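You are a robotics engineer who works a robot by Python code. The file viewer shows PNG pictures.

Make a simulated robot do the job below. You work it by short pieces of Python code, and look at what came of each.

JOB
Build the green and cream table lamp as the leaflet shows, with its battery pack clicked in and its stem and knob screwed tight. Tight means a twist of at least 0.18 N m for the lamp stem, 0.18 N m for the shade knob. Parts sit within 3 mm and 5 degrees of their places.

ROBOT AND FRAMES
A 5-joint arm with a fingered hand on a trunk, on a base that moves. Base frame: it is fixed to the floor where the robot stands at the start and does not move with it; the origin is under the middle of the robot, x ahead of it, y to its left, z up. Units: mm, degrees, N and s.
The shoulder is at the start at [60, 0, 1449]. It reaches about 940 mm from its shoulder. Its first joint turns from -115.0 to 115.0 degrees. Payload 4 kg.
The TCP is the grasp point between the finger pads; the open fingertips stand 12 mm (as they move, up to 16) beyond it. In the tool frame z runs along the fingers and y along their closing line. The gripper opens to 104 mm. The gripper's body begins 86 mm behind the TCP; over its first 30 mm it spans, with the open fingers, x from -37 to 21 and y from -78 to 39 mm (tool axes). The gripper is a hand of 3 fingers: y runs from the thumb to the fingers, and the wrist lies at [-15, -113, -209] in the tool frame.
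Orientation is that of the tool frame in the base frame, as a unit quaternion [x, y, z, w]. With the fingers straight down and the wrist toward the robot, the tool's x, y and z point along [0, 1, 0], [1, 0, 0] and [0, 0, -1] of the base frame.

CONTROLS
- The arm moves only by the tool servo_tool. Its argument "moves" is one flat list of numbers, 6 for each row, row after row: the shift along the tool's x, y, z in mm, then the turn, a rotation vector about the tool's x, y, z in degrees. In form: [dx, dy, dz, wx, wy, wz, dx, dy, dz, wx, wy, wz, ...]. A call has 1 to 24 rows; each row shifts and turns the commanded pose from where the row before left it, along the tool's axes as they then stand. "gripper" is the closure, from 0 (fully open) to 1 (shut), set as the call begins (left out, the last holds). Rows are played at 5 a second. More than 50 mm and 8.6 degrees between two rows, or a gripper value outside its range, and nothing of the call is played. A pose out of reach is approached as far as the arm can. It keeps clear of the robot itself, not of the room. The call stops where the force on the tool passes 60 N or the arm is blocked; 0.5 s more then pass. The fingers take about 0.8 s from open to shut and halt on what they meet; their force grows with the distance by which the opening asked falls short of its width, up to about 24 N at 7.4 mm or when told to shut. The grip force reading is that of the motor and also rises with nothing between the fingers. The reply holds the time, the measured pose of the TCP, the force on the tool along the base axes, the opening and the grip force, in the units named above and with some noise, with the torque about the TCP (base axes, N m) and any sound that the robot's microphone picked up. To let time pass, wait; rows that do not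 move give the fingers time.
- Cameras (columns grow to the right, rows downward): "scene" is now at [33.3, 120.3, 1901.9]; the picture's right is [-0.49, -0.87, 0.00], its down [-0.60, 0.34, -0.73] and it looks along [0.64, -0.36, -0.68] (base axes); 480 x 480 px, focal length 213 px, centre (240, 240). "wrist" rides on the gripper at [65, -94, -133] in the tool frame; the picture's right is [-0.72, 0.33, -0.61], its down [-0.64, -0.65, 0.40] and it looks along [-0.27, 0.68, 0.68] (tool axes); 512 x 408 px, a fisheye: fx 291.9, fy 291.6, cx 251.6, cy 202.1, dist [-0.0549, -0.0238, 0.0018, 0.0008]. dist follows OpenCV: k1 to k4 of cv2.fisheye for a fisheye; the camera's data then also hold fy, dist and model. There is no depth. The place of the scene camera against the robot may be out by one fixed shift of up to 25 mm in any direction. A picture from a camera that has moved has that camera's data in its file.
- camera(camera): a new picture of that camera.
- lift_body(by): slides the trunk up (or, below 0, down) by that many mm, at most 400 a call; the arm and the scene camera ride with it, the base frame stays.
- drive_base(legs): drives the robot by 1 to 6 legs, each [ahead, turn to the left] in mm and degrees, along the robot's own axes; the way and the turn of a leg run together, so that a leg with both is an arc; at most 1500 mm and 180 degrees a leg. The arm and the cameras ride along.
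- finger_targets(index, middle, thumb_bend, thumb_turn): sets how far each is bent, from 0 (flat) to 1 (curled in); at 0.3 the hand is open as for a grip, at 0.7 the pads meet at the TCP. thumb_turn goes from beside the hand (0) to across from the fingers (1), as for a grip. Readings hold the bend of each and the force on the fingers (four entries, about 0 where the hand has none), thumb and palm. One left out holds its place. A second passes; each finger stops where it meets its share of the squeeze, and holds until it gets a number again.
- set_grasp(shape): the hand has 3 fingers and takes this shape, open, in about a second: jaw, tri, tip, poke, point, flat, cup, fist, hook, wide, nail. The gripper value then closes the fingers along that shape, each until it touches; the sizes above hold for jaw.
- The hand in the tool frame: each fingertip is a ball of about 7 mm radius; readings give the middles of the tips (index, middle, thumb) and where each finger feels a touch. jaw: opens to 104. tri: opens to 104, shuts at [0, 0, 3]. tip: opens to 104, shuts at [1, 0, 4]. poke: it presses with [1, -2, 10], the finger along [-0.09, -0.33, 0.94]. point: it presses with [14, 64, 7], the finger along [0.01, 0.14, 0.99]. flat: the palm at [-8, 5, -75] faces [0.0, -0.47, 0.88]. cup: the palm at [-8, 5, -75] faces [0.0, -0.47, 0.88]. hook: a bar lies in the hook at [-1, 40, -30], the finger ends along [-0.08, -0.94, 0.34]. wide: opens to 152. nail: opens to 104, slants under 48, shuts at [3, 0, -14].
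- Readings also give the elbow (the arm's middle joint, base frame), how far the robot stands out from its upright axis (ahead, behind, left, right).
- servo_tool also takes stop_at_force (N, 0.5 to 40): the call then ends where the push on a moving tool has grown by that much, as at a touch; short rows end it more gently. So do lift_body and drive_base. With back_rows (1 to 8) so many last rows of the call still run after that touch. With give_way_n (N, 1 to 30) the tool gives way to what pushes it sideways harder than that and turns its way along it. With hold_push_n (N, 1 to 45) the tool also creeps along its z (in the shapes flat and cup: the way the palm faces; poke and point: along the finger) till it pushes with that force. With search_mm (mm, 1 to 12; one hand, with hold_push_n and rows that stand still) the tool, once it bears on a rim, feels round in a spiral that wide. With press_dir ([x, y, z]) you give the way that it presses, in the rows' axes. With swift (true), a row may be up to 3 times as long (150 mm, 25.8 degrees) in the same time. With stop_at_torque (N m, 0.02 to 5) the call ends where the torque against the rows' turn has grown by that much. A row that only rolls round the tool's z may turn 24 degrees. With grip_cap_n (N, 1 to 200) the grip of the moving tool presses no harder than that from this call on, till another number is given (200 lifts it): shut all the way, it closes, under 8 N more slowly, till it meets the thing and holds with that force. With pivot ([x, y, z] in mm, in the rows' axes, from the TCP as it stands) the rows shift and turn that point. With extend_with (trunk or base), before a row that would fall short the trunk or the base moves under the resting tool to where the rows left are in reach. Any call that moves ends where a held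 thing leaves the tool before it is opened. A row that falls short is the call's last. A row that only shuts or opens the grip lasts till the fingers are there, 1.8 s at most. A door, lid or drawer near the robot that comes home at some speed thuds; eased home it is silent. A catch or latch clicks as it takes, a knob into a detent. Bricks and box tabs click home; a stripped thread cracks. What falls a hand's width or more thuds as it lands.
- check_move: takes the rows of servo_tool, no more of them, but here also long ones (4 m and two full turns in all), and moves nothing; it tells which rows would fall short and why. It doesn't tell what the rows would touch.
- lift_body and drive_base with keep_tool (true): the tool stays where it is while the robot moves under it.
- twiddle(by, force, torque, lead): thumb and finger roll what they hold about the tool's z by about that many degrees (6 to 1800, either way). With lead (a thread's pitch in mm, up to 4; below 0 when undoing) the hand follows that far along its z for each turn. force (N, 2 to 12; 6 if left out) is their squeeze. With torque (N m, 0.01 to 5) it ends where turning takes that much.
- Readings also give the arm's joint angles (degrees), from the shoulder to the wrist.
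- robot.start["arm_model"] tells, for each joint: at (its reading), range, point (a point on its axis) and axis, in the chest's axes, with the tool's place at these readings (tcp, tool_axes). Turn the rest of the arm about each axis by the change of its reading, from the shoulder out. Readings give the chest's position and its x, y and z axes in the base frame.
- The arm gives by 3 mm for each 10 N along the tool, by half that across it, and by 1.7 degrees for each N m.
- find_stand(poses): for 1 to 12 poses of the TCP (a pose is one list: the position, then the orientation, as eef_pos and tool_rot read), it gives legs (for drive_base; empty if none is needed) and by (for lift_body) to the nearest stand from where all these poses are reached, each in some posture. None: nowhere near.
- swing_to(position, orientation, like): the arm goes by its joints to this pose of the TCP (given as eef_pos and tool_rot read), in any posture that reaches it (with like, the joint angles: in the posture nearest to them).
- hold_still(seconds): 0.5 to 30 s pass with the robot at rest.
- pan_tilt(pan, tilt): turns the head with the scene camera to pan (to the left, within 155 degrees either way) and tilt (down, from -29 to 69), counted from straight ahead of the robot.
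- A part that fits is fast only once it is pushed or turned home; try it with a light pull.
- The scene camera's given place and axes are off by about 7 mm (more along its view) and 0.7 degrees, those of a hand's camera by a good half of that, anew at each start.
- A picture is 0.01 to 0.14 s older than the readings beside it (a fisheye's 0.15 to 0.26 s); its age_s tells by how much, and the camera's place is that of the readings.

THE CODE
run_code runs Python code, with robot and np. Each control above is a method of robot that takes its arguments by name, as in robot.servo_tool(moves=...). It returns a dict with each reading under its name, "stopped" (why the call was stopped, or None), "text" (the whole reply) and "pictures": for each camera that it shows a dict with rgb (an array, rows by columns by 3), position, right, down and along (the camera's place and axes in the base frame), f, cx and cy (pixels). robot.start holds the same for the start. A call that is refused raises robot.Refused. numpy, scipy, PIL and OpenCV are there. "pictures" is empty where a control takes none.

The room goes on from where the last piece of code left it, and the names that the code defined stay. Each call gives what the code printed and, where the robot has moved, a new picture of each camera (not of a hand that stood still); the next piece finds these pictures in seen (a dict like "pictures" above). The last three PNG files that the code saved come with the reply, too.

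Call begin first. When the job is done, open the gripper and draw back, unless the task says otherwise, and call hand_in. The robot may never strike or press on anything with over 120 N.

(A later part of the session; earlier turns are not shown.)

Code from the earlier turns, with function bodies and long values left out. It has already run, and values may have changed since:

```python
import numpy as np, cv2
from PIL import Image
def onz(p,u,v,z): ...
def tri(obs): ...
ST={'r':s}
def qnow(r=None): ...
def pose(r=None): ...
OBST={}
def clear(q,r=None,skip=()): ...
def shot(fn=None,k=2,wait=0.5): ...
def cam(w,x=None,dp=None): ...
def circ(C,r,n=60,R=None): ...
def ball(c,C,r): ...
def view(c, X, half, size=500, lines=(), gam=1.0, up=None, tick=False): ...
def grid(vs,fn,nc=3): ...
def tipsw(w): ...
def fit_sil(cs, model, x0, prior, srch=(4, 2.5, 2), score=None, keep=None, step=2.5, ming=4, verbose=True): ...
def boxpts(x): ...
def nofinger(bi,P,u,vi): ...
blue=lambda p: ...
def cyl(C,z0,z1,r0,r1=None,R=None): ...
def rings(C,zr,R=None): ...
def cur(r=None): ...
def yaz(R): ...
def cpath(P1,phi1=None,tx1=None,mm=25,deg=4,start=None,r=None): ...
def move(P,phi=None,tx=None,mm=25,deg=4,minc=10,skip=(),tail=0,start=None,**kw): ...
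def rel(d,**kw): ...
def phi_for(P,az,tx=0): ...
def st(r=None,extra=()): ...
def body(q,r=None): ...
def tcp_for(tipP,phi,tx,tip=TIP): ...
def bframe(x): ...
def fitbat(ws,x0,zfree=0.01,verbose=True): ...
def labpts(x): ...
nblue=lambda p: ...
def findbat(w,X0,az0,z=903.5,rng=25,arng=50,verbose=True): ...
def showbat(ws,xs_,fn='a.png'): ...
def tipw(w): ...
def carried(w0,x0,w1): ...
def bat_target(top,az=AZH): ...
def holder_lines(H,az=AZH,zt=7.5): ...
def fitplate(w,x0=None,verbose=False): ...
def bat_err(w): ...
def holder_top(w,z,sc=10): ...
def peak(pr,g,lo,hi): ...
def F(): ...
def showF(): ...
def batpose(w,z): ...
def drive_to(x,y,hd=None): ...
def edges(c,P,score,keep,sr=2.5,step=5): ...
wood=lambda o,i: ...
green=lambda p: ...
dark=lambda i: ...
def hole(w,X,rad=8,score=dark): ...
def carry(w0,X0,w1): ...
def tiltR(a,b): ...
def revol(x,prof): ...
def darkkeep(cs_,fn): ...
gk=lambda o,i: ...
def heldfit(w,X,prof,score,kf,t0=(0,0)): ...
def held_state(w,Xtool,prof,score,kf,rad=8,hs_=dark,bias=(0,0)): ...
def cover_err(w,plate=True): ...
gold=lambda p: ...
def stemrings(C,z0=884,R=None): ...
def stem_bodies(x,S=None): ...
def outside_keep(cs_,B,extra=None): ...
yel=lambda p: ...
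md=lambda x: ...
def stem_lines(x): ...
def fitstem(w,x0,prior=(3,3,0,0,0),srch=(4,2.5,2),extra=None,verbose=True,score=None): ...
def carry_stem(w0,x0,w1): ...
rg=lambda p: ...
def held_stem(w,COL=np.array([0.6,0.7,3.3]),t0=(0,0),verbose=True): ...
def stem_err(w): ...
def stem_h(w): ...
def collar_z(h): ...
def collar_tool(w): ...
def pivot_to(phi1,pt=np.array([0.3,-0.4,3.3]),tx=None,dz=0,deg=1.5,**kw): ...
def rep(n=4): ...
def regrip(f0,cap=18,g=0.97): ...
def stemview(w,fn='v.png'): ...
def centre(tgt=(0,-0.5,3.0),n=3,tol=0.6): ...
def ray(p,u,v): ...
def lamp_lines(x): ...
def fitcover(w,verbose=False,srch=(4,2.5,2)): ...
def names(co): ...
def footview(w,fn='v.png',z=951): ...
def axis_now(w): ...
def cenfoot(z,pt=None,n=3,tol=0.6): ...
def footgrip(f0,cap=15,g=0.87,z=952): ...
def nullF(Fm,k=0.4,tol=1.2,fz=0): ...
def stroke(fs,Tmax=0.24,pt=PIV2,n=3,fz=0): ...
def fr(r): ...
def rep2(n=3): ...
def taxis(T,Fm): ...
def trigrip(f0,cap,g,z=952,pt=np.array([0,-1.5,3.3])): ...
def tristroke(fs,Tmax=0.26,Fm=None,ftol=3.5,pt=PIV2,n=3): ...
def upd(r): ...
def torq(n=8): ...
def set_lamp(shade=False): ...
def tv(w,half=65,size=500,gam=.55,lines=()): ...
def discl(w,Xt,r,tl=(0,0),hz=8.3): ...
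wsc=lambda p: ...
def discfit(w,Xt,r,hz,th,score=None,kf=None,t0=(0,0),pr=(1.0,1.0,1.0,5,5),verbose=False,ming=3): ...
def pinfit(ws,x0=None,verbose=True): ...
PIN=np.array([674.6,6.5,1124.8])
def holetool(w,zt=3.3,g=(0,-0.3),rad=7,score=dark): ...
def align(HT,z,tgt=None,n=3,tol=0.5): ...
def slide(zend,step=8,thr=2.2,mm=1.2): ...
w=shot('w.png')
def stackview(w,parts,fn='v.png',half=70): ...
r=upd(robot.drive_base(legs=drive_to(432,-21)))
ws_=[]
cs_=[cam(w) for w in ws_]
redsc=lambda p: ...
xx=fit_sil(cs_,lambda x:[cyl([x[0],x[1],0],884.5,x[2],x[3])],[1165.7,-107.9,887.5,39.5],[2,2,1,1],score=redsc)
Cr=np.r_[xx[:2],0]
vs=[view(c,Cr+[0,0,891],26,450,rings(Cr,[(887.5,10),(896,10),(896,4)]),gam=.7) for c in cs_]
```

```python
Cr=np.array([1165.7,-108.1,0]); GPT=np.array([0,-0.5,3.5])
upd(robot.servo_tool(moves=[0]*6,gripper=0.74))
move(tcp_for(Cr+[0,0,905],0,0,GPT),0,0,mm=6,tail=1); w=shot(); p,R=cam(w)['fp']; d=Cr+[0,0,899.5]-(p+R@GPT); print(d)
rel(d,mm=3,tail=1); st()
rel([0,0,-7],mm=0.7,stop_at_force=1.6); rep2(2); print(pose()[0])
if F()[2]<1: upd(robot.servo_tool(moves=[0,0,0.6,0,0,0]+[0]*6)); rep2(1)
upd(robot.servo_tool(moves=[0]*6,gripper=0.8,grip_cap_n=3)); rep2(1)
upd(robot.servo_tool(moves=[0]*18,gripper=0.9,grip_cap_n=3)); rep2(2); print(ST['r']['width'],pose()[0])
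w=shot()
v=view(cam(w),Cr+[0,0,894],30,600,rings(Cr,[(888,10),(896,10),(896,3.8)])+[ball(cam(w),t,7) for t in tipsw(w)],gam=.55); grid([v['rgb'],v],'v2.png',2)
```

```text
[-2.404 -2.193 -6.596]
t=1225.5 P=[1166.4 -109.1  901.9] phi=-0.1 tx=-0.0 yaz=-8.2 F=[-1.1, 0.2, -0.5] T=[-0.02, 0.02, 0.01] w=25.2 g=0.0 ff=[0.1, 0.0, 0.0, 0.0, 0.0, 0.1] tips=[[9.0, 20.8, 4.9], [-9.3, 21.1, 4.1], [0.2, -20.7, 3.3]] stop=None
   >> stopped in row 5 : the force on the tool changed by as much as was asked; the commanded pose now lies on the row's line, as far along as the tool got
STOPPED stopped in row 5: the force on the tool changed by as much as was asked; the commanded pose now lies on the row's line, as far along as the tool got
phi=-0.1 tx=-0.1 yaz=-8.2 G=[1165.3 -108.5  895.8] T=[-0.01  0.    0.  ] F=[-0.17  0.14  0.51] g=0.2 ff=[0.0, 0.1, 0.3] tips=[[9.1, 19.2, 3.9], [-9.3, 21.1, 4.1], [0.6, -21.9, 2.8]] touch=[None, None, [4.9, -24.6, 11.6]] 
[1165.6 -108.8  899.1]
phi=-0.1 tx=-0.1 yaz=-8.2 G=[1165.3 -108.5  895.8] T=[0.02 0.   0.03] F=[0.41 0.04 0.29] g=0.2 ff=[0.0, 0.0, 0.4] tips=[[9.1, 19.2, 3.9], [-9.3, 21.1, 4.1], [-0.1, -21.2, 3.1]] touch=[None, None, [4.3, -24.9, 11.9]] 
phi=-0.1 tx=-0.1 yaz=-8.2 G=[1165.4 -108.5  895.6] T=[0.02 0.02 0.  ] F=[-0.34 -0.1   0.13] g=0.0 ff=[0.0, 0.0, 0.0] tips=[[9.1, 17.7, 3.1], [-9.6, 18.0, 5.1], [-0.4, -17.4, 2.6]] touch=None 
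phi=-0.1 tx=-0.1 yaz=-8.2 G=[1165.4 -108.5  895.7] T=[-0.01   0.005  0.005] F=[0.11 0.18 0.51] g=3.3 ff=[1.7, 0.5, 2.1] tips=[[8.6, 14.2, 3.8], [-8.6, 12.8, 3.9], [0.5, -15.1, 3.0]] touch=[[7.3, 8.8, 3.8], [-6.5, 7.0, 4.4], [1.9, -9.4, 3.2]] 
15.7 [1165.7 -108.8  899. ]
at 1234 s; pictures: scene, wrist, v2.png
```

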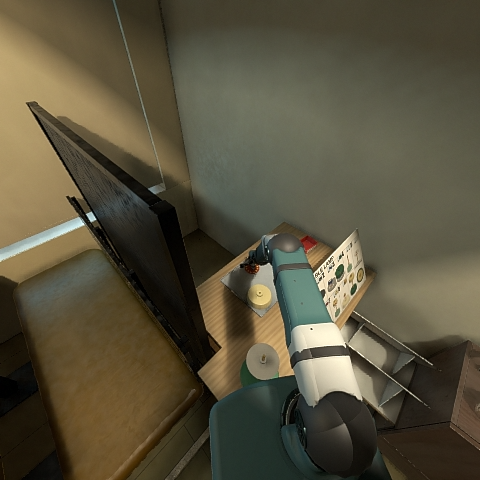

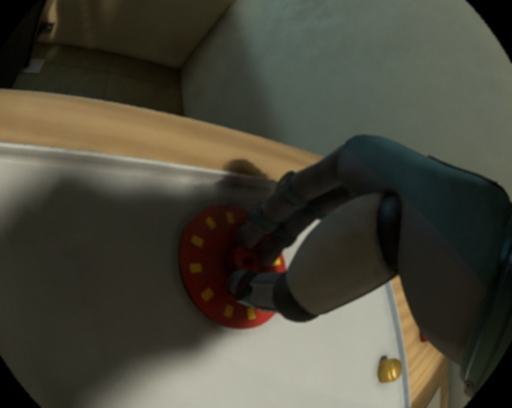

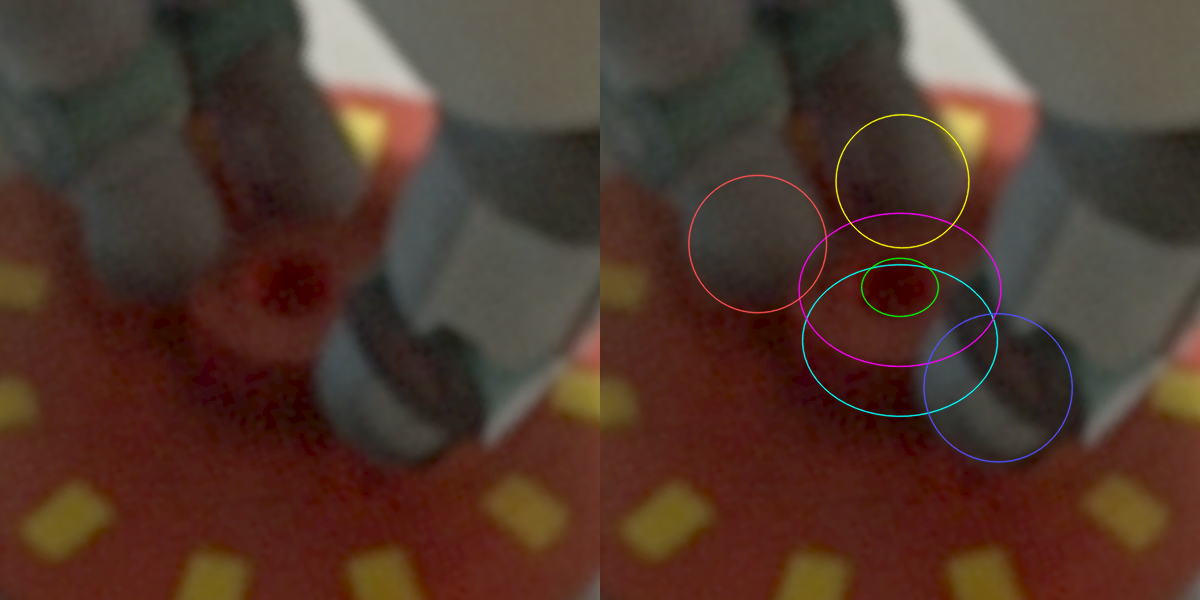

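```python
upd(robot.servo_tool(moves=[0,0,0.8,0,0,0]+[0]*6)); 
upd(robot.servo_tool(moves=[0]*18,gripper=0.93,grip_cap_n=6)); rep2(1)
wA=shot()
rel([0,0,4],mm=1,tail=1); rep2(1)
rel([0,0,20],mm=4,tail=1); rep2(1); w1=shot(); upd(robot.hold_still(seconds=8)); rep2(1); w2=shot()
for k in (wA,w1,w2):
    x,xt=discfit(k,(0,-0.2,3.3),39.5,8.4,3,score=redsc,pr=(.7,.7,.7,6,6),verbose=True); print(xt.round(1),x[3:].round(1))
grid([tv(k,half=50,lines=discl(k,(0,-0.2,3.3),39.5)) for k in (wA,w1,w2)],'v.png',3)
```

```text
phi=-0.1 tx=-0.2 yaz=-8.2 G=[1165.5 -108.2  895.3] T=[ 0.03 -0.02 -0.01] F=[ 0.34 -0.24  1.7 ] g=6.2 ff=[4.4, 1.9, 4.7] tips=[[9.3, 14.0, 3.9], [-8.6, 12.6, 2.8], [1.4, -14.5, 2.2]] touch=[[7.0, 11.1, 6.0], [-5.2, 7.2, 3.4], [2.0, -9.5, 3.1]] 
phi=-0.1 tx=-0.1 yaz=-8.2 G=[1164.4 -108.8  898.7] T=[-0.03  0.    0.02] F=[ 0.37  0.07 -0.24] g=5.9 ff=[2.7, 1.6, 4.0] tips=[[8.6, 14.6, 4.0], [-8.6, 12.6, 2.8], [0.4, -14.5, 2.9]] touch=[[6.9, 9.1, 3.8], [-5.5, 7.3, 4.4], [2.0, -8.6, 3.7]] 
phi=-0.1 tx=-0.1 yaz=-8.2 G=[1163.9 -110.8  919.5] T=[ 0.   -0.07 -0.01] F=[-0.09 -0.3  -0.43] g=6.7 ff=[2.7, 1.8, 4.1] tips=[[8.6, 14.6, 4.0], [-8.6, 12.6, 2.8], [0.4, -14.5, 2.9]] touch=[[6.6, 9.0, 4.3], [-6.3, 7.6, 3.7], [1.8, -8.9, 3.7]] 
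phi=-0.1 tx=-0.1 yaz=-8.2 G=[1163.9 -110.8  919.5] T=[-0.01  0.    0.  ] F=[-0.17 -0.18 -0.53] g=6.5 ff=[3.2, 1.6, 4.6] tips=[[8.6, 14.6, 4.0], [-9.8, 12.2, 3.1], [-0.3, -15.0, 2.8]] touch=[[6.2, 8.6, 5.2], [-6.1, 7.4, 2.7], [2.0, -9.1, 3.1]] 
fit [1167.33 -107.47  895.11    0.88    0.01] sd [0.11 0.08 0.22 0.47 0.5 ] n 92 med 0.22
[1.3 1.8 3.4] [0.9 0. ]
fit [1167.47 -110.11  917.97   -3.2     1.08] sd [0.09 0.11 0.24 0.45 0.46] n 89 med 0.2
[1.4 2.3 4.2] [-3.2  1.1]
fit [1167.52 -110.52  918.06   -2.24   -0.89] sd [0.1  0.11 0.24 0.54 0.53] n 91 med 0.25
[1.1 2.4 4.1] [-2.2 -0.9]
at 1249 s; pictures: scene, wrist, v.png
```

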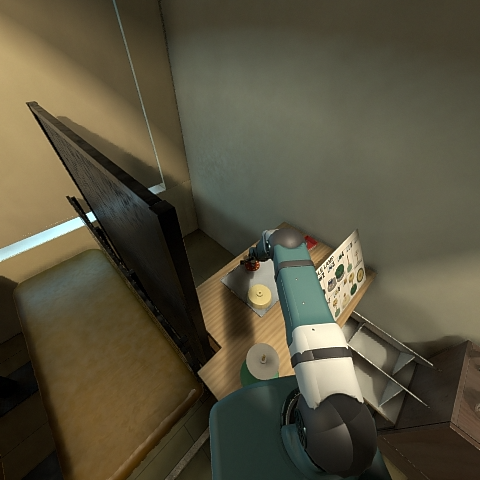

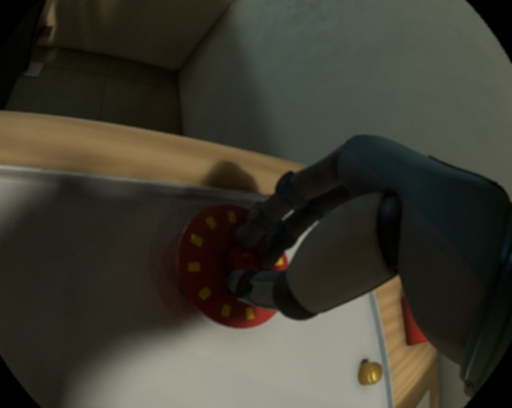

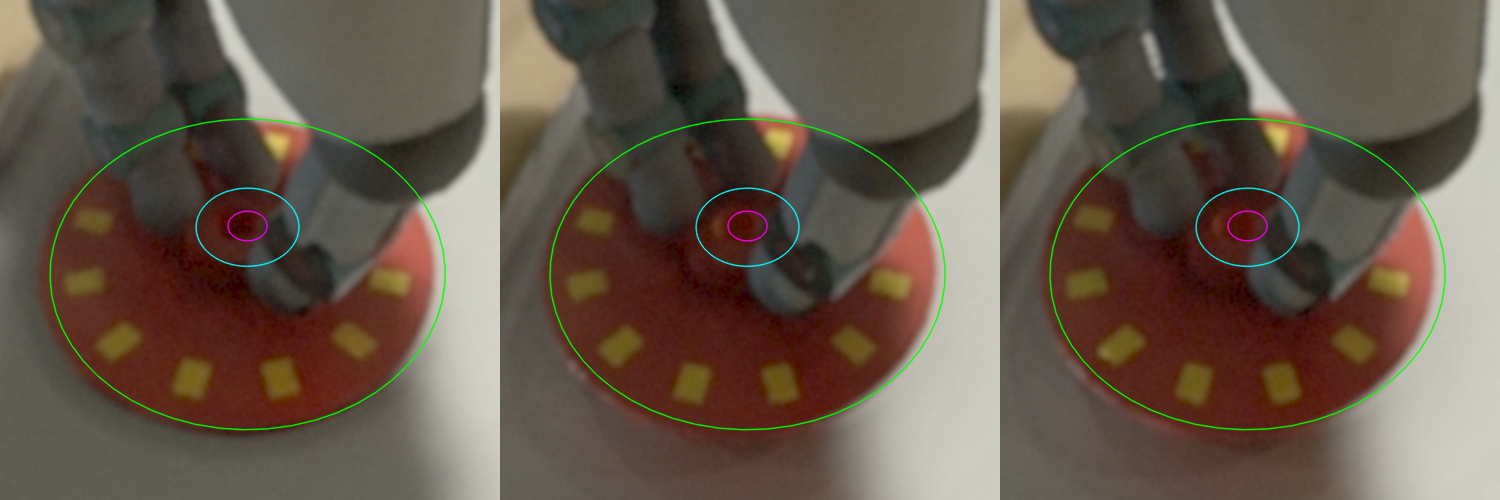

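```python
wK=[w2]
move([1130,-80,1040],0,0,mm=14); move([950,-12,1180],0,0,mm=14,tail=1); st()
assert ST['r']['finger forces'][4]>2
r=upd(robot.drive_base(legs=[[-92,0],[-91,0],[-91,0]])); print(r['robot x, y, heading'],r['chest position'])
OBST.pop('lamp',None)
wp=[]
for P in ([735,-35,1160],[700,-60,1150]):
    move(P,0,0,mm=15,tail=1); wp.append(shot())
vs=[view(cam(w),PIN,16,400,rings(PIN*[1,1,0],[(1124.8,3.5),(1088,10)]),gam=.8) for w in wp]
move(PIN+[0,0,28],3,0,mm=15,tail=1); w=shot()
x,xt=discfit(w,(0.8,1,3.5),39.5,8.4,3,score=redsc,pr=(.7,.7,.7,6,6),verbose=True); print(xt.round(1),x[3:].round(1))
p,R=cam(w)['fp']; X=p+R@np.array([0,0,3.5])
v=view(cam(w),X,16,400,[circ(X,4),circ(X,10)],gam=.6); grid([vs[0]['rgb'],vs[1]['rgb'],v['rgb']]+vs+[v],'v.png',3); st()
```

```text
t=1255.7 P=[ 951.3  -10.2 1178.2] phi=0.0 tx=0.1 yaz=0.0 F=[0.6, 1.4, -0.3] T=[0.03, 0.04, 0.02] w=13.5 g=6.0 ff=[3.6, 2.4, 0.1, 0.0, 4.6, 0.0] tips=[[8.1, 14.5, 4.1], [-8.1, 12.3, 2.5], [-0.3, -14.1, 2.2]] stop=None
    touch : [[7.2, 9.2, 4.2], [-6.1, 6.9, 4.0], [1.3, -8.9, 4.8]]
[156.9, -5.1, -3.9] [161.5, -4.3, 1362.7]
fit [ 675.67    8.14 1147.1    -2.58   -4.14] sd [0.1  0.08 0.2  0.43 0.54] n 91 med 0.16
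[1.2 2.3 5. ] [-2.6 -4.1]
t=1263.9 P=[ 673.4    6.5 1152.2] phi=3.0 tx=0.5 yaz=-4.4 F=[-0.49, -0.08, -0.11] T=[-0.01, 0.02, -0.01] w=13.4 g=5.9 ff=[3.0, 1.6, 0.1, 0.0, 3.9, 0.0] tips=[[9.3, 15.0, 3.7], [-9.4, 11.1, 2.5], [-0.3, -14.1, 2.2]] stop=None
    touch : [[7.1, 9.1, 4.9], [-6.1, 7.7, 3.6], [1.1, -9.1, 5.5]]
at 1264 s; pictures: scene, wrist, v.png
```

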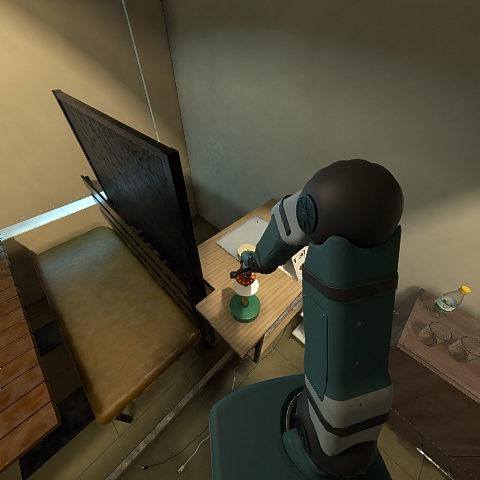

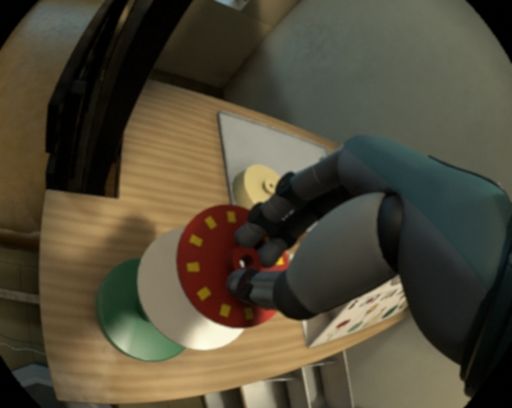

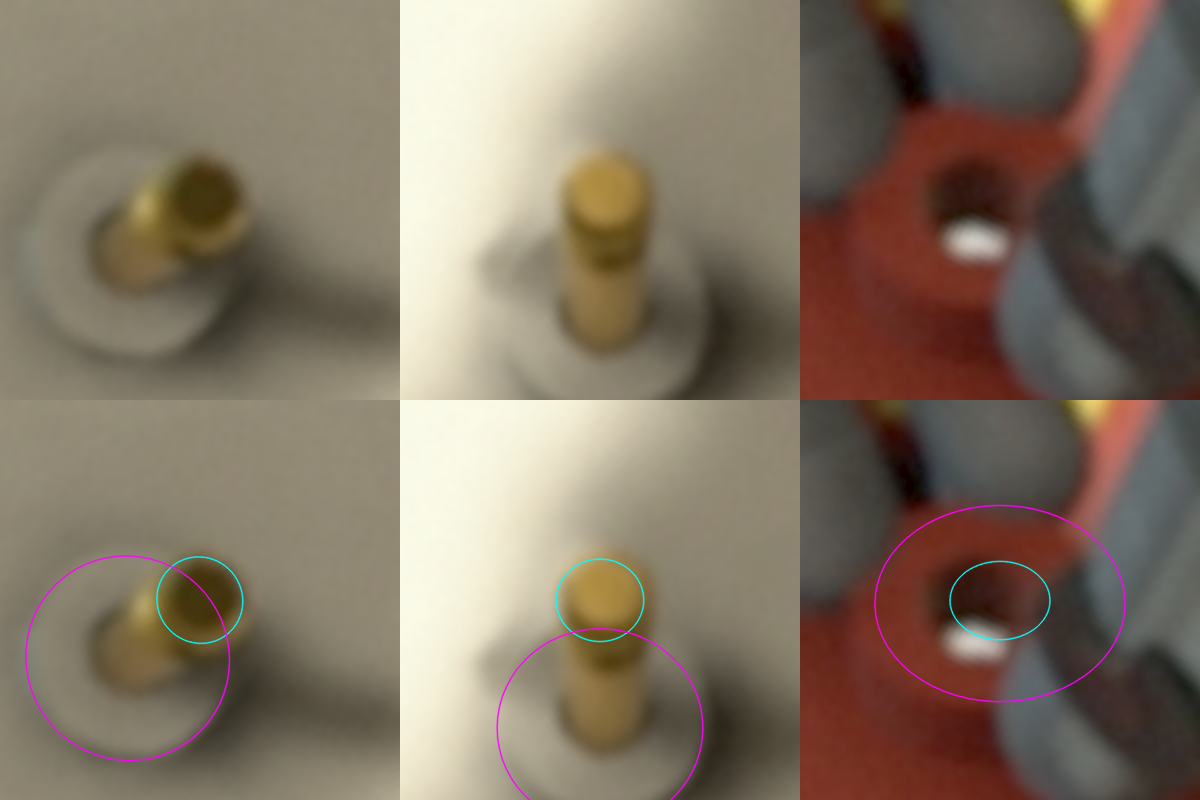

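```python
HT=R.T@(onz(v,175,205,p[2]-4.8)-p); print(HT,xt)
move(tcp_for(PIN+[0,0,11.5+5],6.3,4.3,HT),6.3,4.3,mm=5,tail=1); w=shot()
x,xt=discfit(w,HT,39.5,8.4,3,score=redsc,pr=(.5,.5,.5,6,6),verbose=True); print(xt.round(1),x[3:].round(1))
p,R=cam(w)['fp']; d=PIN+[0,0,16]-(p+R@HT); print(d,ST['r']['touch'])
X=p+R@HT
v=view(cam(w),X,16,400,[circ(X,4),circ(X,10)],gam=.6); grid([v['rgb'],v],'v.png',2)
```

```text
[1.316 1.492 4.865] [1.223 2.338 5.024]
fit [ 676.64    7.74 1140.48    2.28   -1.45] sd [0.1  0.08 0.27 0.49 0.65] n 92 med 0.16
[1.1 2.2 5.8] [ 2.3 -1.4]
[-1.397 -1.446 -0.733] [[6.7, 8.9, 5.0], [-5.8, 7.4, 3.4], [1.6, -9.0, 5.8]]
at 1265 s; pictures: scene, wrist, v.png
```

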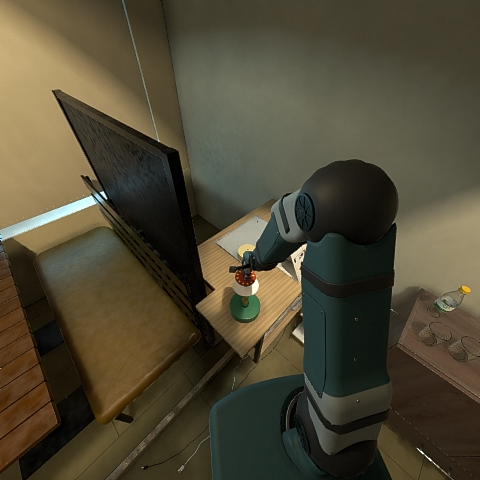

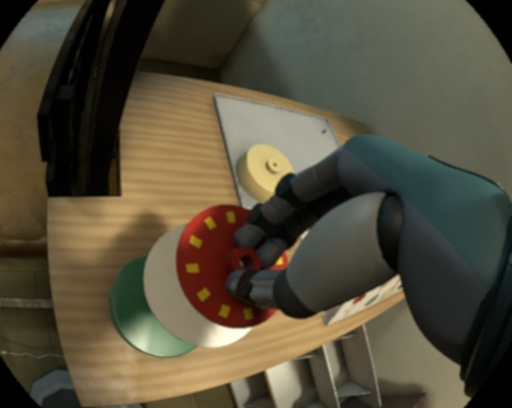

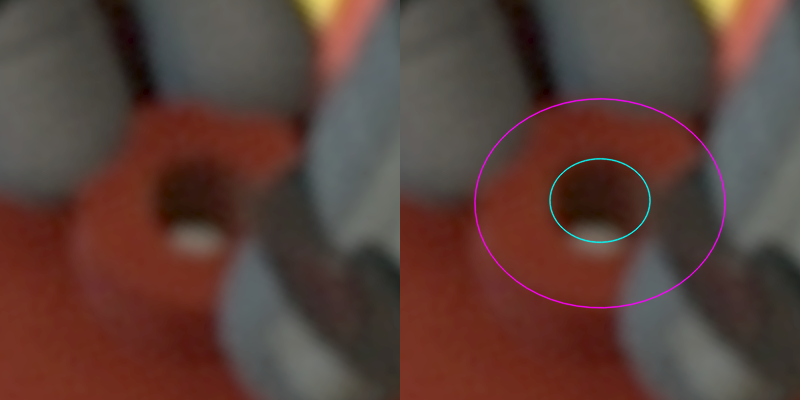

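```python
rel([-1.5,-1.4,-2],mm=3); w=shot(wait=0.5); p,R=cam(w)['fp']; d=PIN-(p+R@(HT+[0,0,0.6])); print(d)
if np.linalg.norm(d[:2])>0.9: rel([d[0]*.8,d[1]*.8,0])
r=rel([0,0,-13],mm=0.8,stop_at_force=1.5); rep2(1); print(pose()[0]); w=shot('w.png')
```

```text
[  0.201  -0.408 -12.817]
phi=6.1 tx=4.2 yaz=-10.1 G=[ 672.4    5.8 1126.5] T=[ 0.03 -0.01 -0.03] F=[ 0.51  0.2  -0.21] g=6.2 ff=[3.7, 0.8, 3.4] tips=[[9.2, 12.9, 4.0], [-9.5, 12.1, 3.3], [0.6, -14.4, 3.6]] touch=[[7.8, 10.0, 5.6], [-6.6, 7.3, 4.4], [0.4, -10.2, 5.5]] 
[ 672.9    5.  1129.7]
at 1271 s; pictures: scene, wrist, w.png
```

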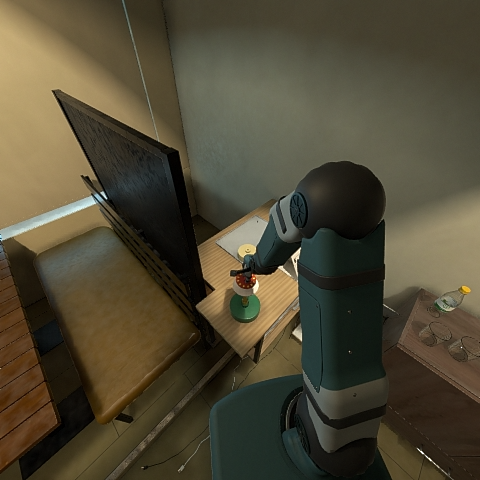

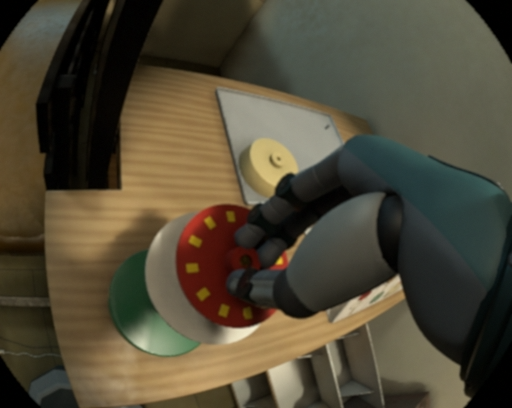

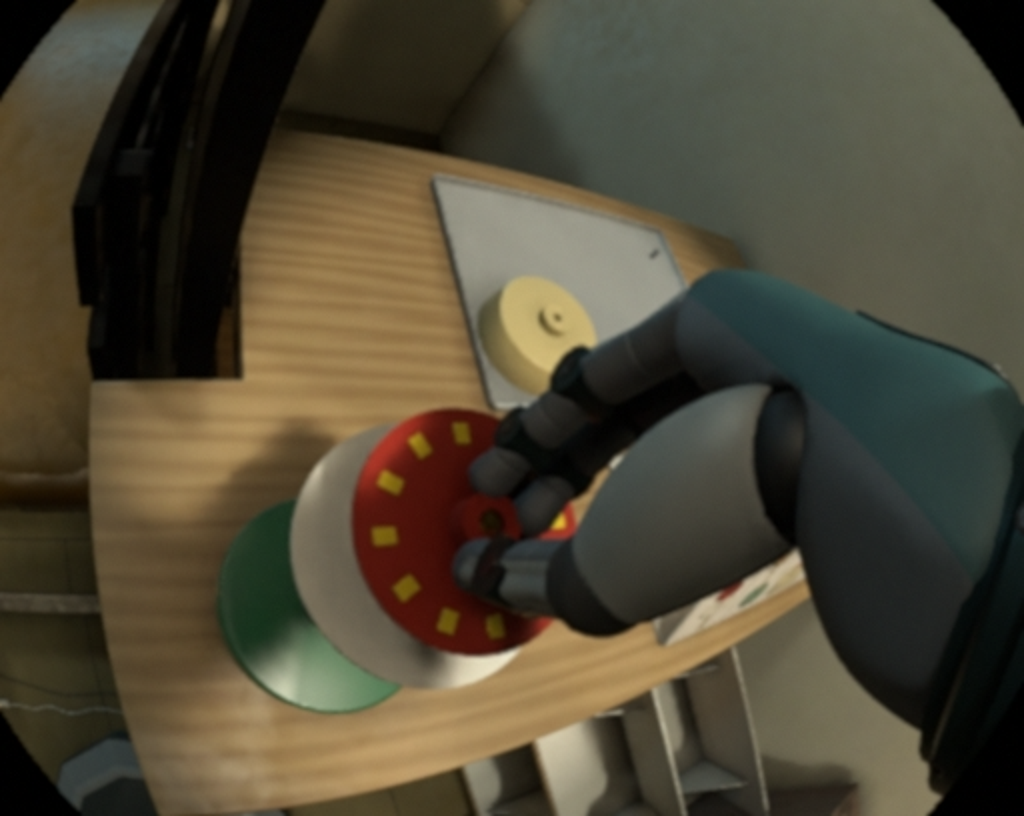

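```python
slide(1098)
w=shot(); print(discfit(w,HT,39.5,8.4,3,score=redsc,pr=(.7,.7,.7,6,6)))
rel([0,0,0.8]); upd(robot.servo_tool(moves=[0]*6,gripper=0.84)); upd(robot.servo_tool(moves=[0]*6,gripper=0.7)); rep2(1)
rel([0,0,50],mm=6,stop_at_force=2.5); 
move([690,0,1180],0,0,tail=1); w=shot('w.png')
stackview(w,[(1079.8,51),(1091,39.5),(1099.5,10),(1124.8,3.5)]); print(fitcover(w))
```

```text
z [ 672.9    4.9 1129.7] F [ 0.16  0.59 -0.03] ff [3.7, 0.8, 3.2]
   >> stopped in row 3 : the force on the tool changed by as much as was asked; the commanded pose now lies on the row's line, as far along as the tool got
z [ 673.6    4.7 1129.5] F [ 2.6  -0.49  0.94] ff [2.9, 2.0, 3.1]
   >> stopped in row 2 : the force on the tool changed by as much as was asked; the commanded pose now lies on the row's line, as far along as the tool got
z [ 674.2    3.5 1130. ] F [ 0.86 -0.02 -0.12] ff [2.1, 1.2, 3.1]
   >> stopped in row 3 : the force on the tool changed by as much as was asked; the commanded pose now lies on the row's line, as far along as the tool got
z [ 673.7    3.6 1129.5] F [ 0.69 -0.31 -0.05] ff [1.9, 1.0, 2.9]
   >> stopped in row 4 : the force on the tool changed by as much as was asked; the commanded pose now lies on the row's line, as far along as the tool got
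z [ 676.     4.  1128.6] F [ 0.95 -0.29  1.71] ff [0.0, 0.0, 1.0]
(array([ 677.183,    8.159, 1123.27 ,   -9.584,    1.186]), array([3.346, 1.543, 5.087]))
phi=6.1 tx=4.1 yaz=-10.1 G=[ 675.3    5.  1125.3] T=[-0.02  0.02 -0.02] F=[ 0.06 -0.14 -0.15] g=0.0 ff=[0.0, 0.1, 0.0] tips=[[9.3, 22.4, 3.8], [-8.4, 23.1, 3.9], [0.2, -22.8, 3.7]] touch=None 
[674.072   7.26    0.   ]
at 1287 s; pictures: scene, wrist, w.png, v.png
```

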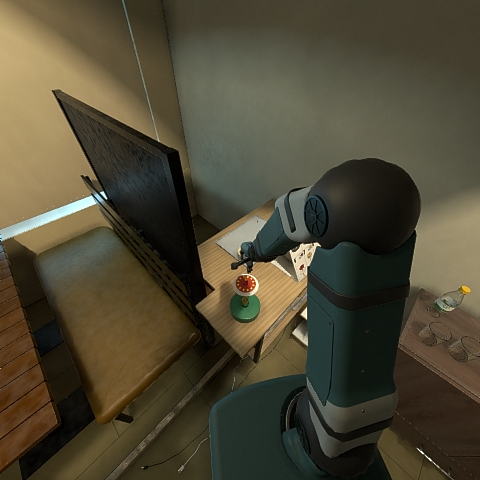

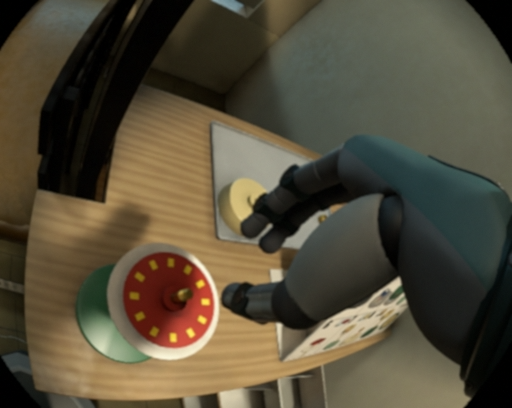

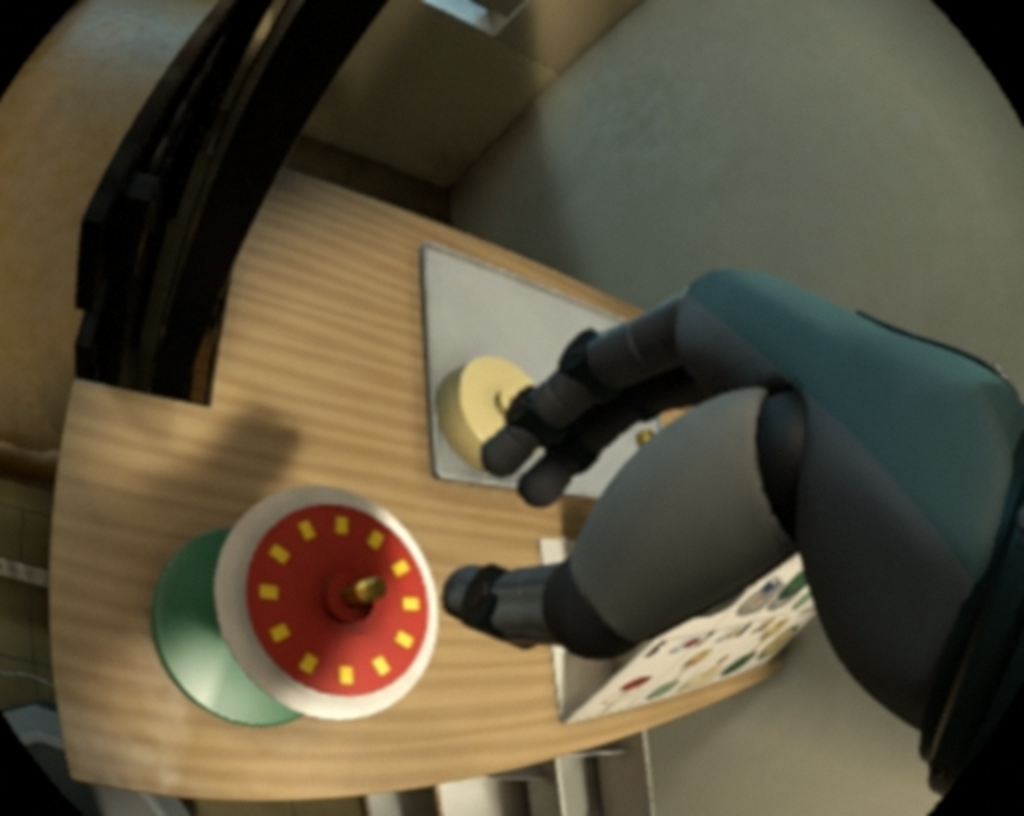

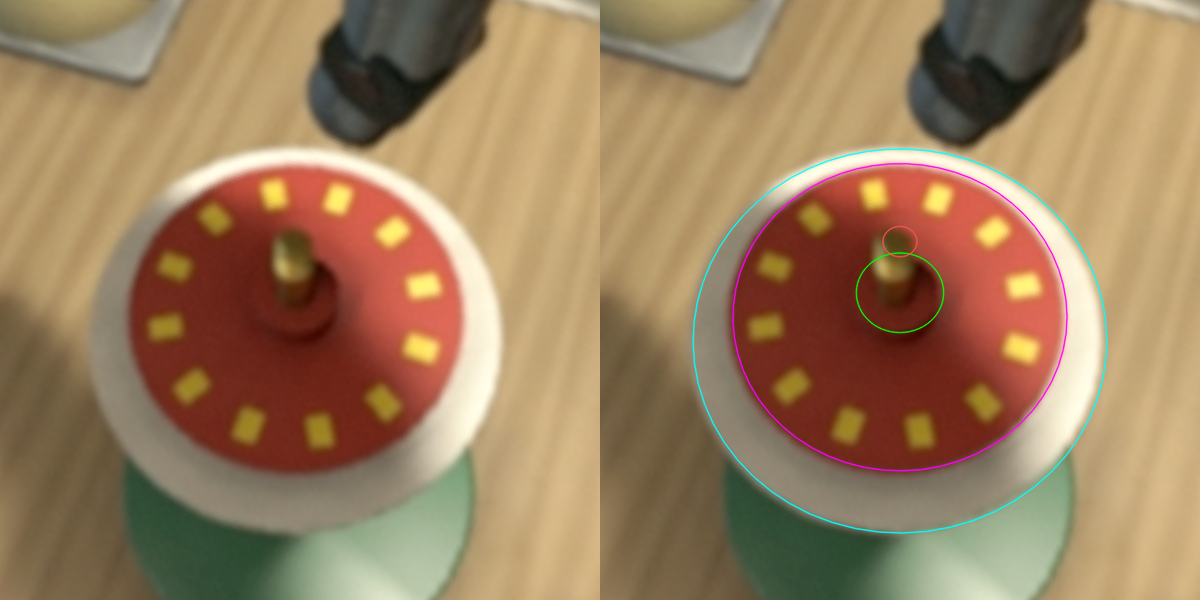

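```python
set_lamp(True)
r=upd(robot.drive_base(legs=drive_to(432,-21))); print(r['robot x, y, heading'],r['chest position'],clear(qnow()))
upd(robot.servo_tool(moves=[0]*6,gripper=0.58))
move([990,-70,1060],0,0,tail=1)
ws_=[]
for P,f in (([1010,-100,985],0),([965,-80,975],0),([985.7,-92.3,960],0)):
    move(P,f,0,tail=1); ws_.append(shot()); print(clear(qnow()))
Image.fromarray(ws_[-1]['rgb']).resize((1024,816),Image.BICUBIC).save('w.png')
cs_=[cam(w) for w in ws_]
xx=fit_sil(cs_,lambda x:[cyl([x[0],x[1],0],884.3,x[2],x[3],x[4])],[985.7,-92.3,916.5,59.3,55.1],[2,2,.5,.5,.5],score=yel)
Cs=np.r_[xx[:2],0]
vs=[view(c,Cs+[0,0,922],30,450,rings(Cs,[(916.5,14.5),(928,14.5),(928,4)]),gam=.7) for c in cs_]
grid([v['rgb'] for v in vs]+vs,'v.png',3); st()
```

```text
[432.3, -22.4, -3.5] [435.2, -22.0, 1362.9] (87.1, 'partition', 'cam')
(72.9, 'leaflet', 'wrist')
(79.9, 'leaflet', 'wrist')
(70.8, 'leaflet', 'fore')
fit [984.25 -91.2  921.02  57.97  53.34] sd [0.13 0.12 0.3  0.14 0.11] n 426 med 0.51
t=1296.1 P=[986.4 -93.1 960.4] phi=-0.1 tx=0.3 yaz=-9.2 F=[0.09, 0.32, -0.18] T=[-0.01, 0.02, 0.03] w=42.4 g=0.0 ff=[0.0, 0.0, 0.0, 0.0, 0.0, 0.0] tips=[[9.0, 29.1, 4.1], [-8.7, 29.9, 4.1], [0.5, -29.9, 3.1]] stop=None
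at 1296 s; pictures: scene, wrist, w.png, v.png
```

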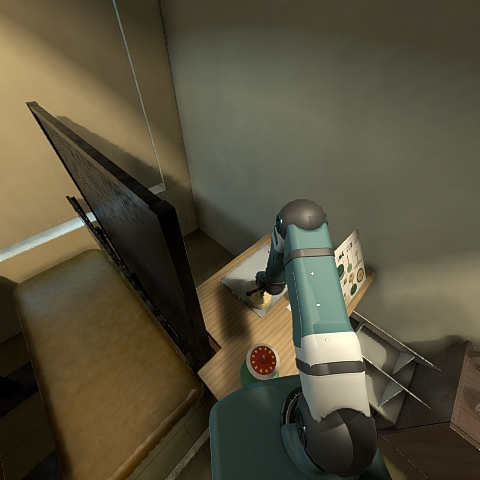

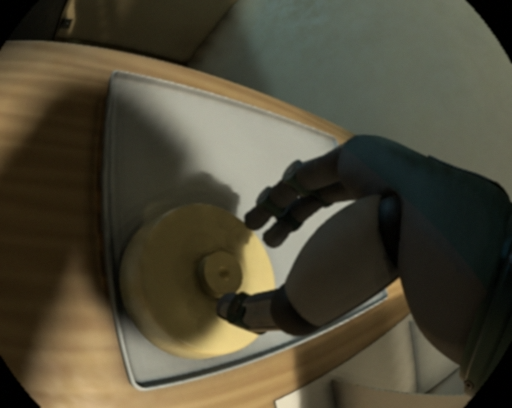

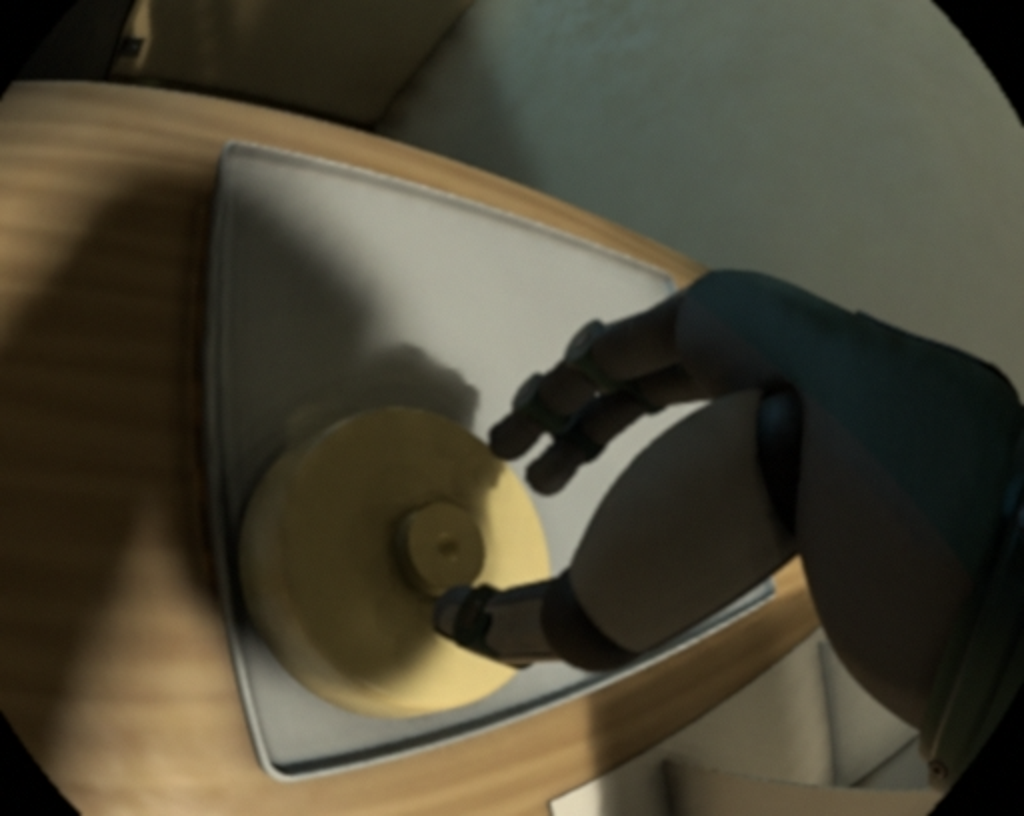

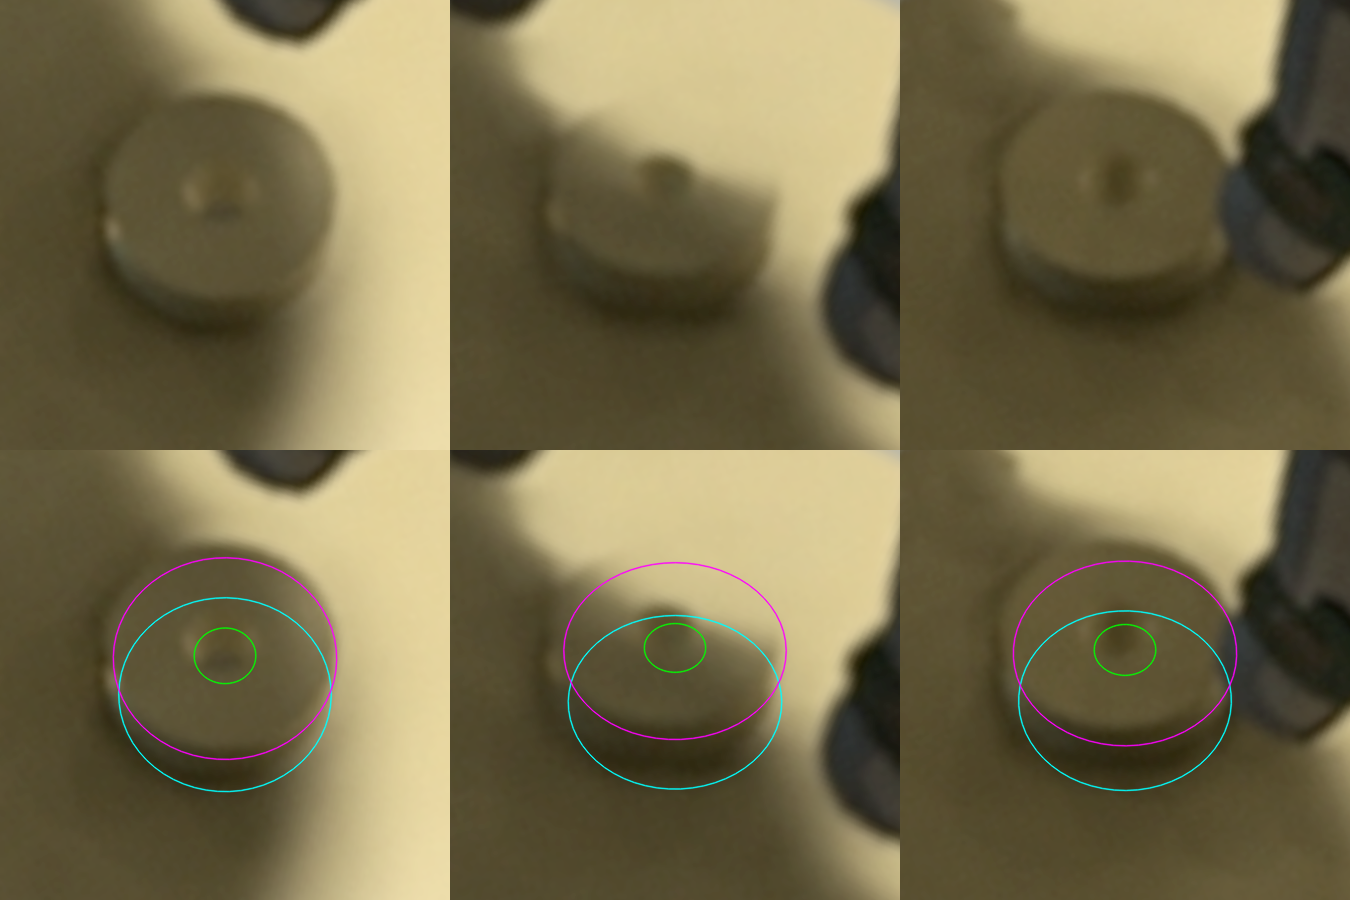

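```python
Xs=tri([(vs[0],220,194),(vs[1],214,181),(vs[2],217,184)]); print(Xs)
```

```text
(array([984.523, -90.083, 932.356]), [array([-2.4,  1.6]), array([ 2.7, -1. ]), array([-0.1, -0.1])])
at 1296 s; pictures: none, as the robot has not moved
```

```python
Cs=np.array([985.2,-90.8,0]); GPT=np.array([0,-0.8,3.5])
upd(robot.servo_tool(moves=[0]*6,gripper=0.62))
move(tcp_for(Cs+[0,0,940],0,0,GPT),0,0,mm=6,tail=1); w=shot(); p,R=cam(w)['fp']; d=Cs+[0,0,934]-(p+R@GPT); print(d)
rel(d,mm=2,tail=1,stop_at_force=2); st()
rel([0,0,-12],mm=0.7,stop_at_force=1.6); rep2(2); print(pose()[0])
w=shot()
v=view(cam(w),Cs+[0,0,927],35,600,rings(Cs,[(921,15),(931,15),(931,4)])+[ball(cam(w),t,7) for t in tipsw(w)],gam=.55); grid([v['rgb'],v],'v2.png',2)
```

```text
[ 0.787 -0.801 -4.807]
t=1299.3 P=[988.1 -91.6 936.2] phi=-0.1 tx=-0.2 yaz=-9.1 F=[-1.0, -0.1, 0.7] T=[0.0, 0.0, -0.01] w=40.3 g=0.1 ff=[0.0, 0.1, 0.2, 0.1, 0.0, 0.0] tips=[[9.0, 27.0, 3.9], [-8.4, 26.7, 3.7], [-0.1, -27.8, 3.1]] stop=None
   >> stopped in row 10 : the force on the tool changed by as much as was asked; the commanded pose now lies on the row's line, as far along as the tool got
STOPPED stopped in row 10: the force on the tool changed by as much as was asked; the commanded pose now lies on the row's line, as far along as the tool got
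phi=-0.0 tx=-0.2 yaz=-9.1 G=[985.3 -91.6 927.9] T=[ 0.     0.015 -0.015] F=[-0.11 -0.09  0.26] g=0.0 ff=[0.0, 0.1, 0.2] tips=[[9.0, 27.0, 3.9], [-8.2, 26.8, 4.4], [-0.1, -27.8, 3.1]] touch=None 
[985.6 -92.  931.2]
at 1303 s; pictures: scene, wrist, v2.png
```

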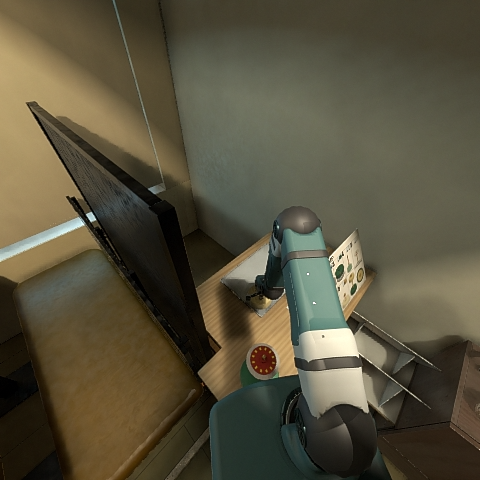

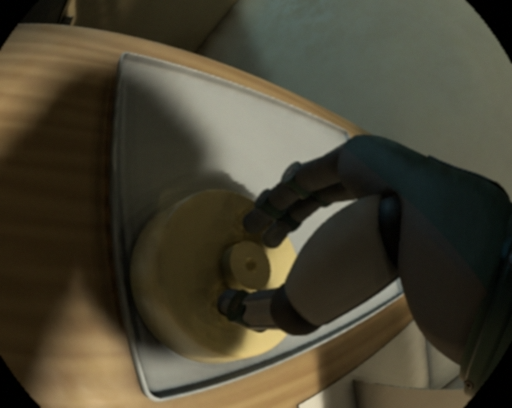

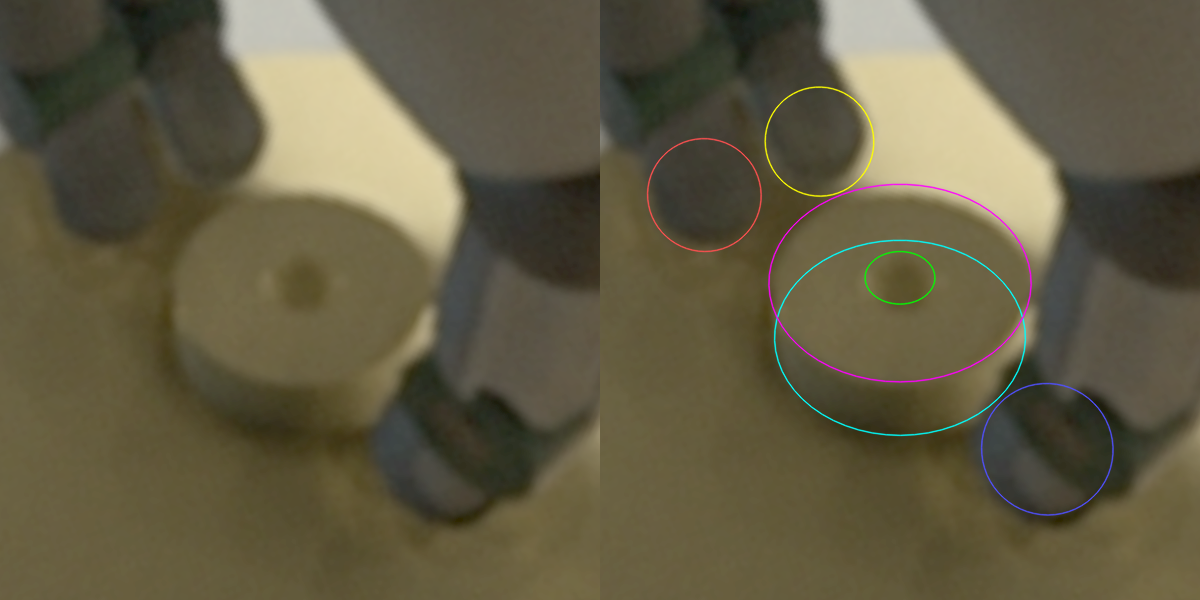

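```python
upd(robot.servo_tool(moves=[0]*6,gripper=0.7,grip_cap_n=3)); rep2(1)
upd(robot.servo_tool(moves=[0]*18,gripper=0.8,grip_cap_n=3)); rep2(1)
upd(robot.servo_tool(moves=[0,0,0.6,0,0,0]+[0]*6))
upd(robot.servo_tool(moves=[0]*18,gripper=0.84,grip_cap_n=8)); rep2(2); wA=shot()
rel([0,0,4],mm=1,tail=1); rep2(1)
rel([0,0,16],mm=4,tail=1); rep2(2); w1=shot(); upd(robot.hold_still(seconds=8)); rep2(1); w2=shot()
SPROF=[(-45.7,59.3),(-12,55)]
def shadefit(w,Xt,pr=(.5,.5,.5,6,6),verbose=False):
    c=cam(w); p,R=c['fp']; X=p+R@np.array(Xt)
    def keep(bi,P,u,vi):
        Pt=(P-p)@R; a=np.degrees(np.arctan2(Pt[:,1],Pt[:,0])); return (a<50)&(a>-170)
    x=fit_sil([c],lambda x:revol(x,SPROF),[*X,0,0],pr,srch=(5,3,2),keep=keep,verbose=verbose,ming=3)
    return x,R.T@(x[:3]-p)
def shl(w,Xt):
    p,R=cam(w)['fp']; X=p+R@np.array(Xt); return [circ(X,15),circ(X,4)]+[circ(X+[0,0,z],r) for z,r in SPROF]
for k in (wA,w1,w2):
    x,xt=shadefit(k,(0,-0.3,1.2),verbose=True); print(xt.round(1),x[3:].round(1))
grid([tv(k,half=75,lines=shl(k,(0,-0.3,1.2))) for k in (wA,w1,w2)],'v.png',3)
```

```text
>> stopped in row 1 : the held thing left the tool; the commanded pose is now the measured one
phi=-0.0 tx=-0.2 yaz=-9.1 G=[985.5 -91.5 928.1] T=[-0.01  0.01 -0.01] F=[-0.19  0.    0.94] g=0.1 ff=[0.0, 0.0, 0.4] tips=[[9.0, 22.4, 4.0], [-8.7, 22.7, 4.2], [-0.2, -24.2, 3.4]] touch=[None, None, [4.0, -26.7, 12.4]] 
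phi=0.0 tx=-0.2 yaz=-9.1 G=[985.2 -91.5 928. ] T=[-0.01  0.03  0.  ] F=[-0.29 -0.01  0.76] g=2.7 ff=[1.0, 1.4, 3.6] tips=[[8.8, 19.1, 2.4], [-8.6, 19.1, 4.1], [0.0, -21.0, 3.9]] touch=[[6.8, 12.9, 2.8], [-6.2, 14.1, 4.6], [0.0, -16.1, 4.3]] 
phi=-0.0 tx=-0.2 yaz=-9.1 G=[985.2 -91.5 927.9] T=[-0.005  0.005  0.03 ] F=[-0.2  -0.46  2.28] g=8.3 ff=[4.0, 4.7, 8.8] tips=[[7.9, 17.6, 3.7], [-8.7, 20.0, 3.7], [0.0, -18.6, 2.7]] touch=[[7.1, 12.8, 3.2], [-6.2, 13.6, 3.5], [-0.1, -14.9, 4.3]] 
phi=-0.0 tx=-0.2 yaz=-9.1 G=[985.7 -91.4 930.4] T=[-0.02  0.02 -0.02] F=[-0.21 -0.15 -1.01] g=5.7 ff=[2.2, 3.0, 5.4] tips=[[9.2, 18.1, 4.3], [-8.8, 19.2, 4.4], [-0.2, -18.9, 4.0]] touch=[[7.4, 12.8, 4.6], [-6.9, 13.2, 4.1], [-1.6, -14.2, 3.2]] 
phi=-0.1 tx=-0.1 yaz=-9.2 G=[987.8 -91.9 946.4] T=[-0.015  0.    -0.015] F=[ 0.02  0.14 -0.84] g=7.9 ff=[3.1, 3.9, 6.4] tips=[[9.3, 16.5, 3.6], [-8.8, 19.2, 4.4], [-0.2, -18.9, 4.0]] touch=[[6.1, 13.3, 4.0], [-6.7, 13.6, 3.1], [-1.9, -13.4, 3.3]] 
phi=-0.1 tx=-0.1 yaz=-9.2 G=[987.7 -91.9 946.3] T=[0.   0.01 0.  ] F=[-0.28  0.2  -0.57] g=8.3 ff=[3.9, 3.4, 6.6] tips=[[9.3, 16.5, 3.6], [-8.9, 17.8, 4.8], [-1.8, -18.3, 2.6]] touch=[[6.0, 12.1, 4.1], [-6.9, 14.2, 3.6], [-1.7, -14.4, 2.7]] 
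fit [989.26 -93.   928.57   2.06   2.66] sd [0.17 0.17 0.15 0.3  0.3 ] n 143 med 0.21
[-1.8  3.2  2.2] [2.1 2.7]
fit [989.63 -95.3  947.07   1.34   2.36] sd [0.17 0.2  0.17 0.33 0.3 ] n 112 med 0.17
[-2.3  2.8  2.6] [1.3 2.4]
fit [989.01 -94.96 946.67   2.86   1.84] sd [0.16 0.22 0.18 0.44 0.29] n 124 med 0.16
[-2.1  2.2  3. ] [2.9 1.8]
at 1322 s; pictures: scene, wrist, v.png
```

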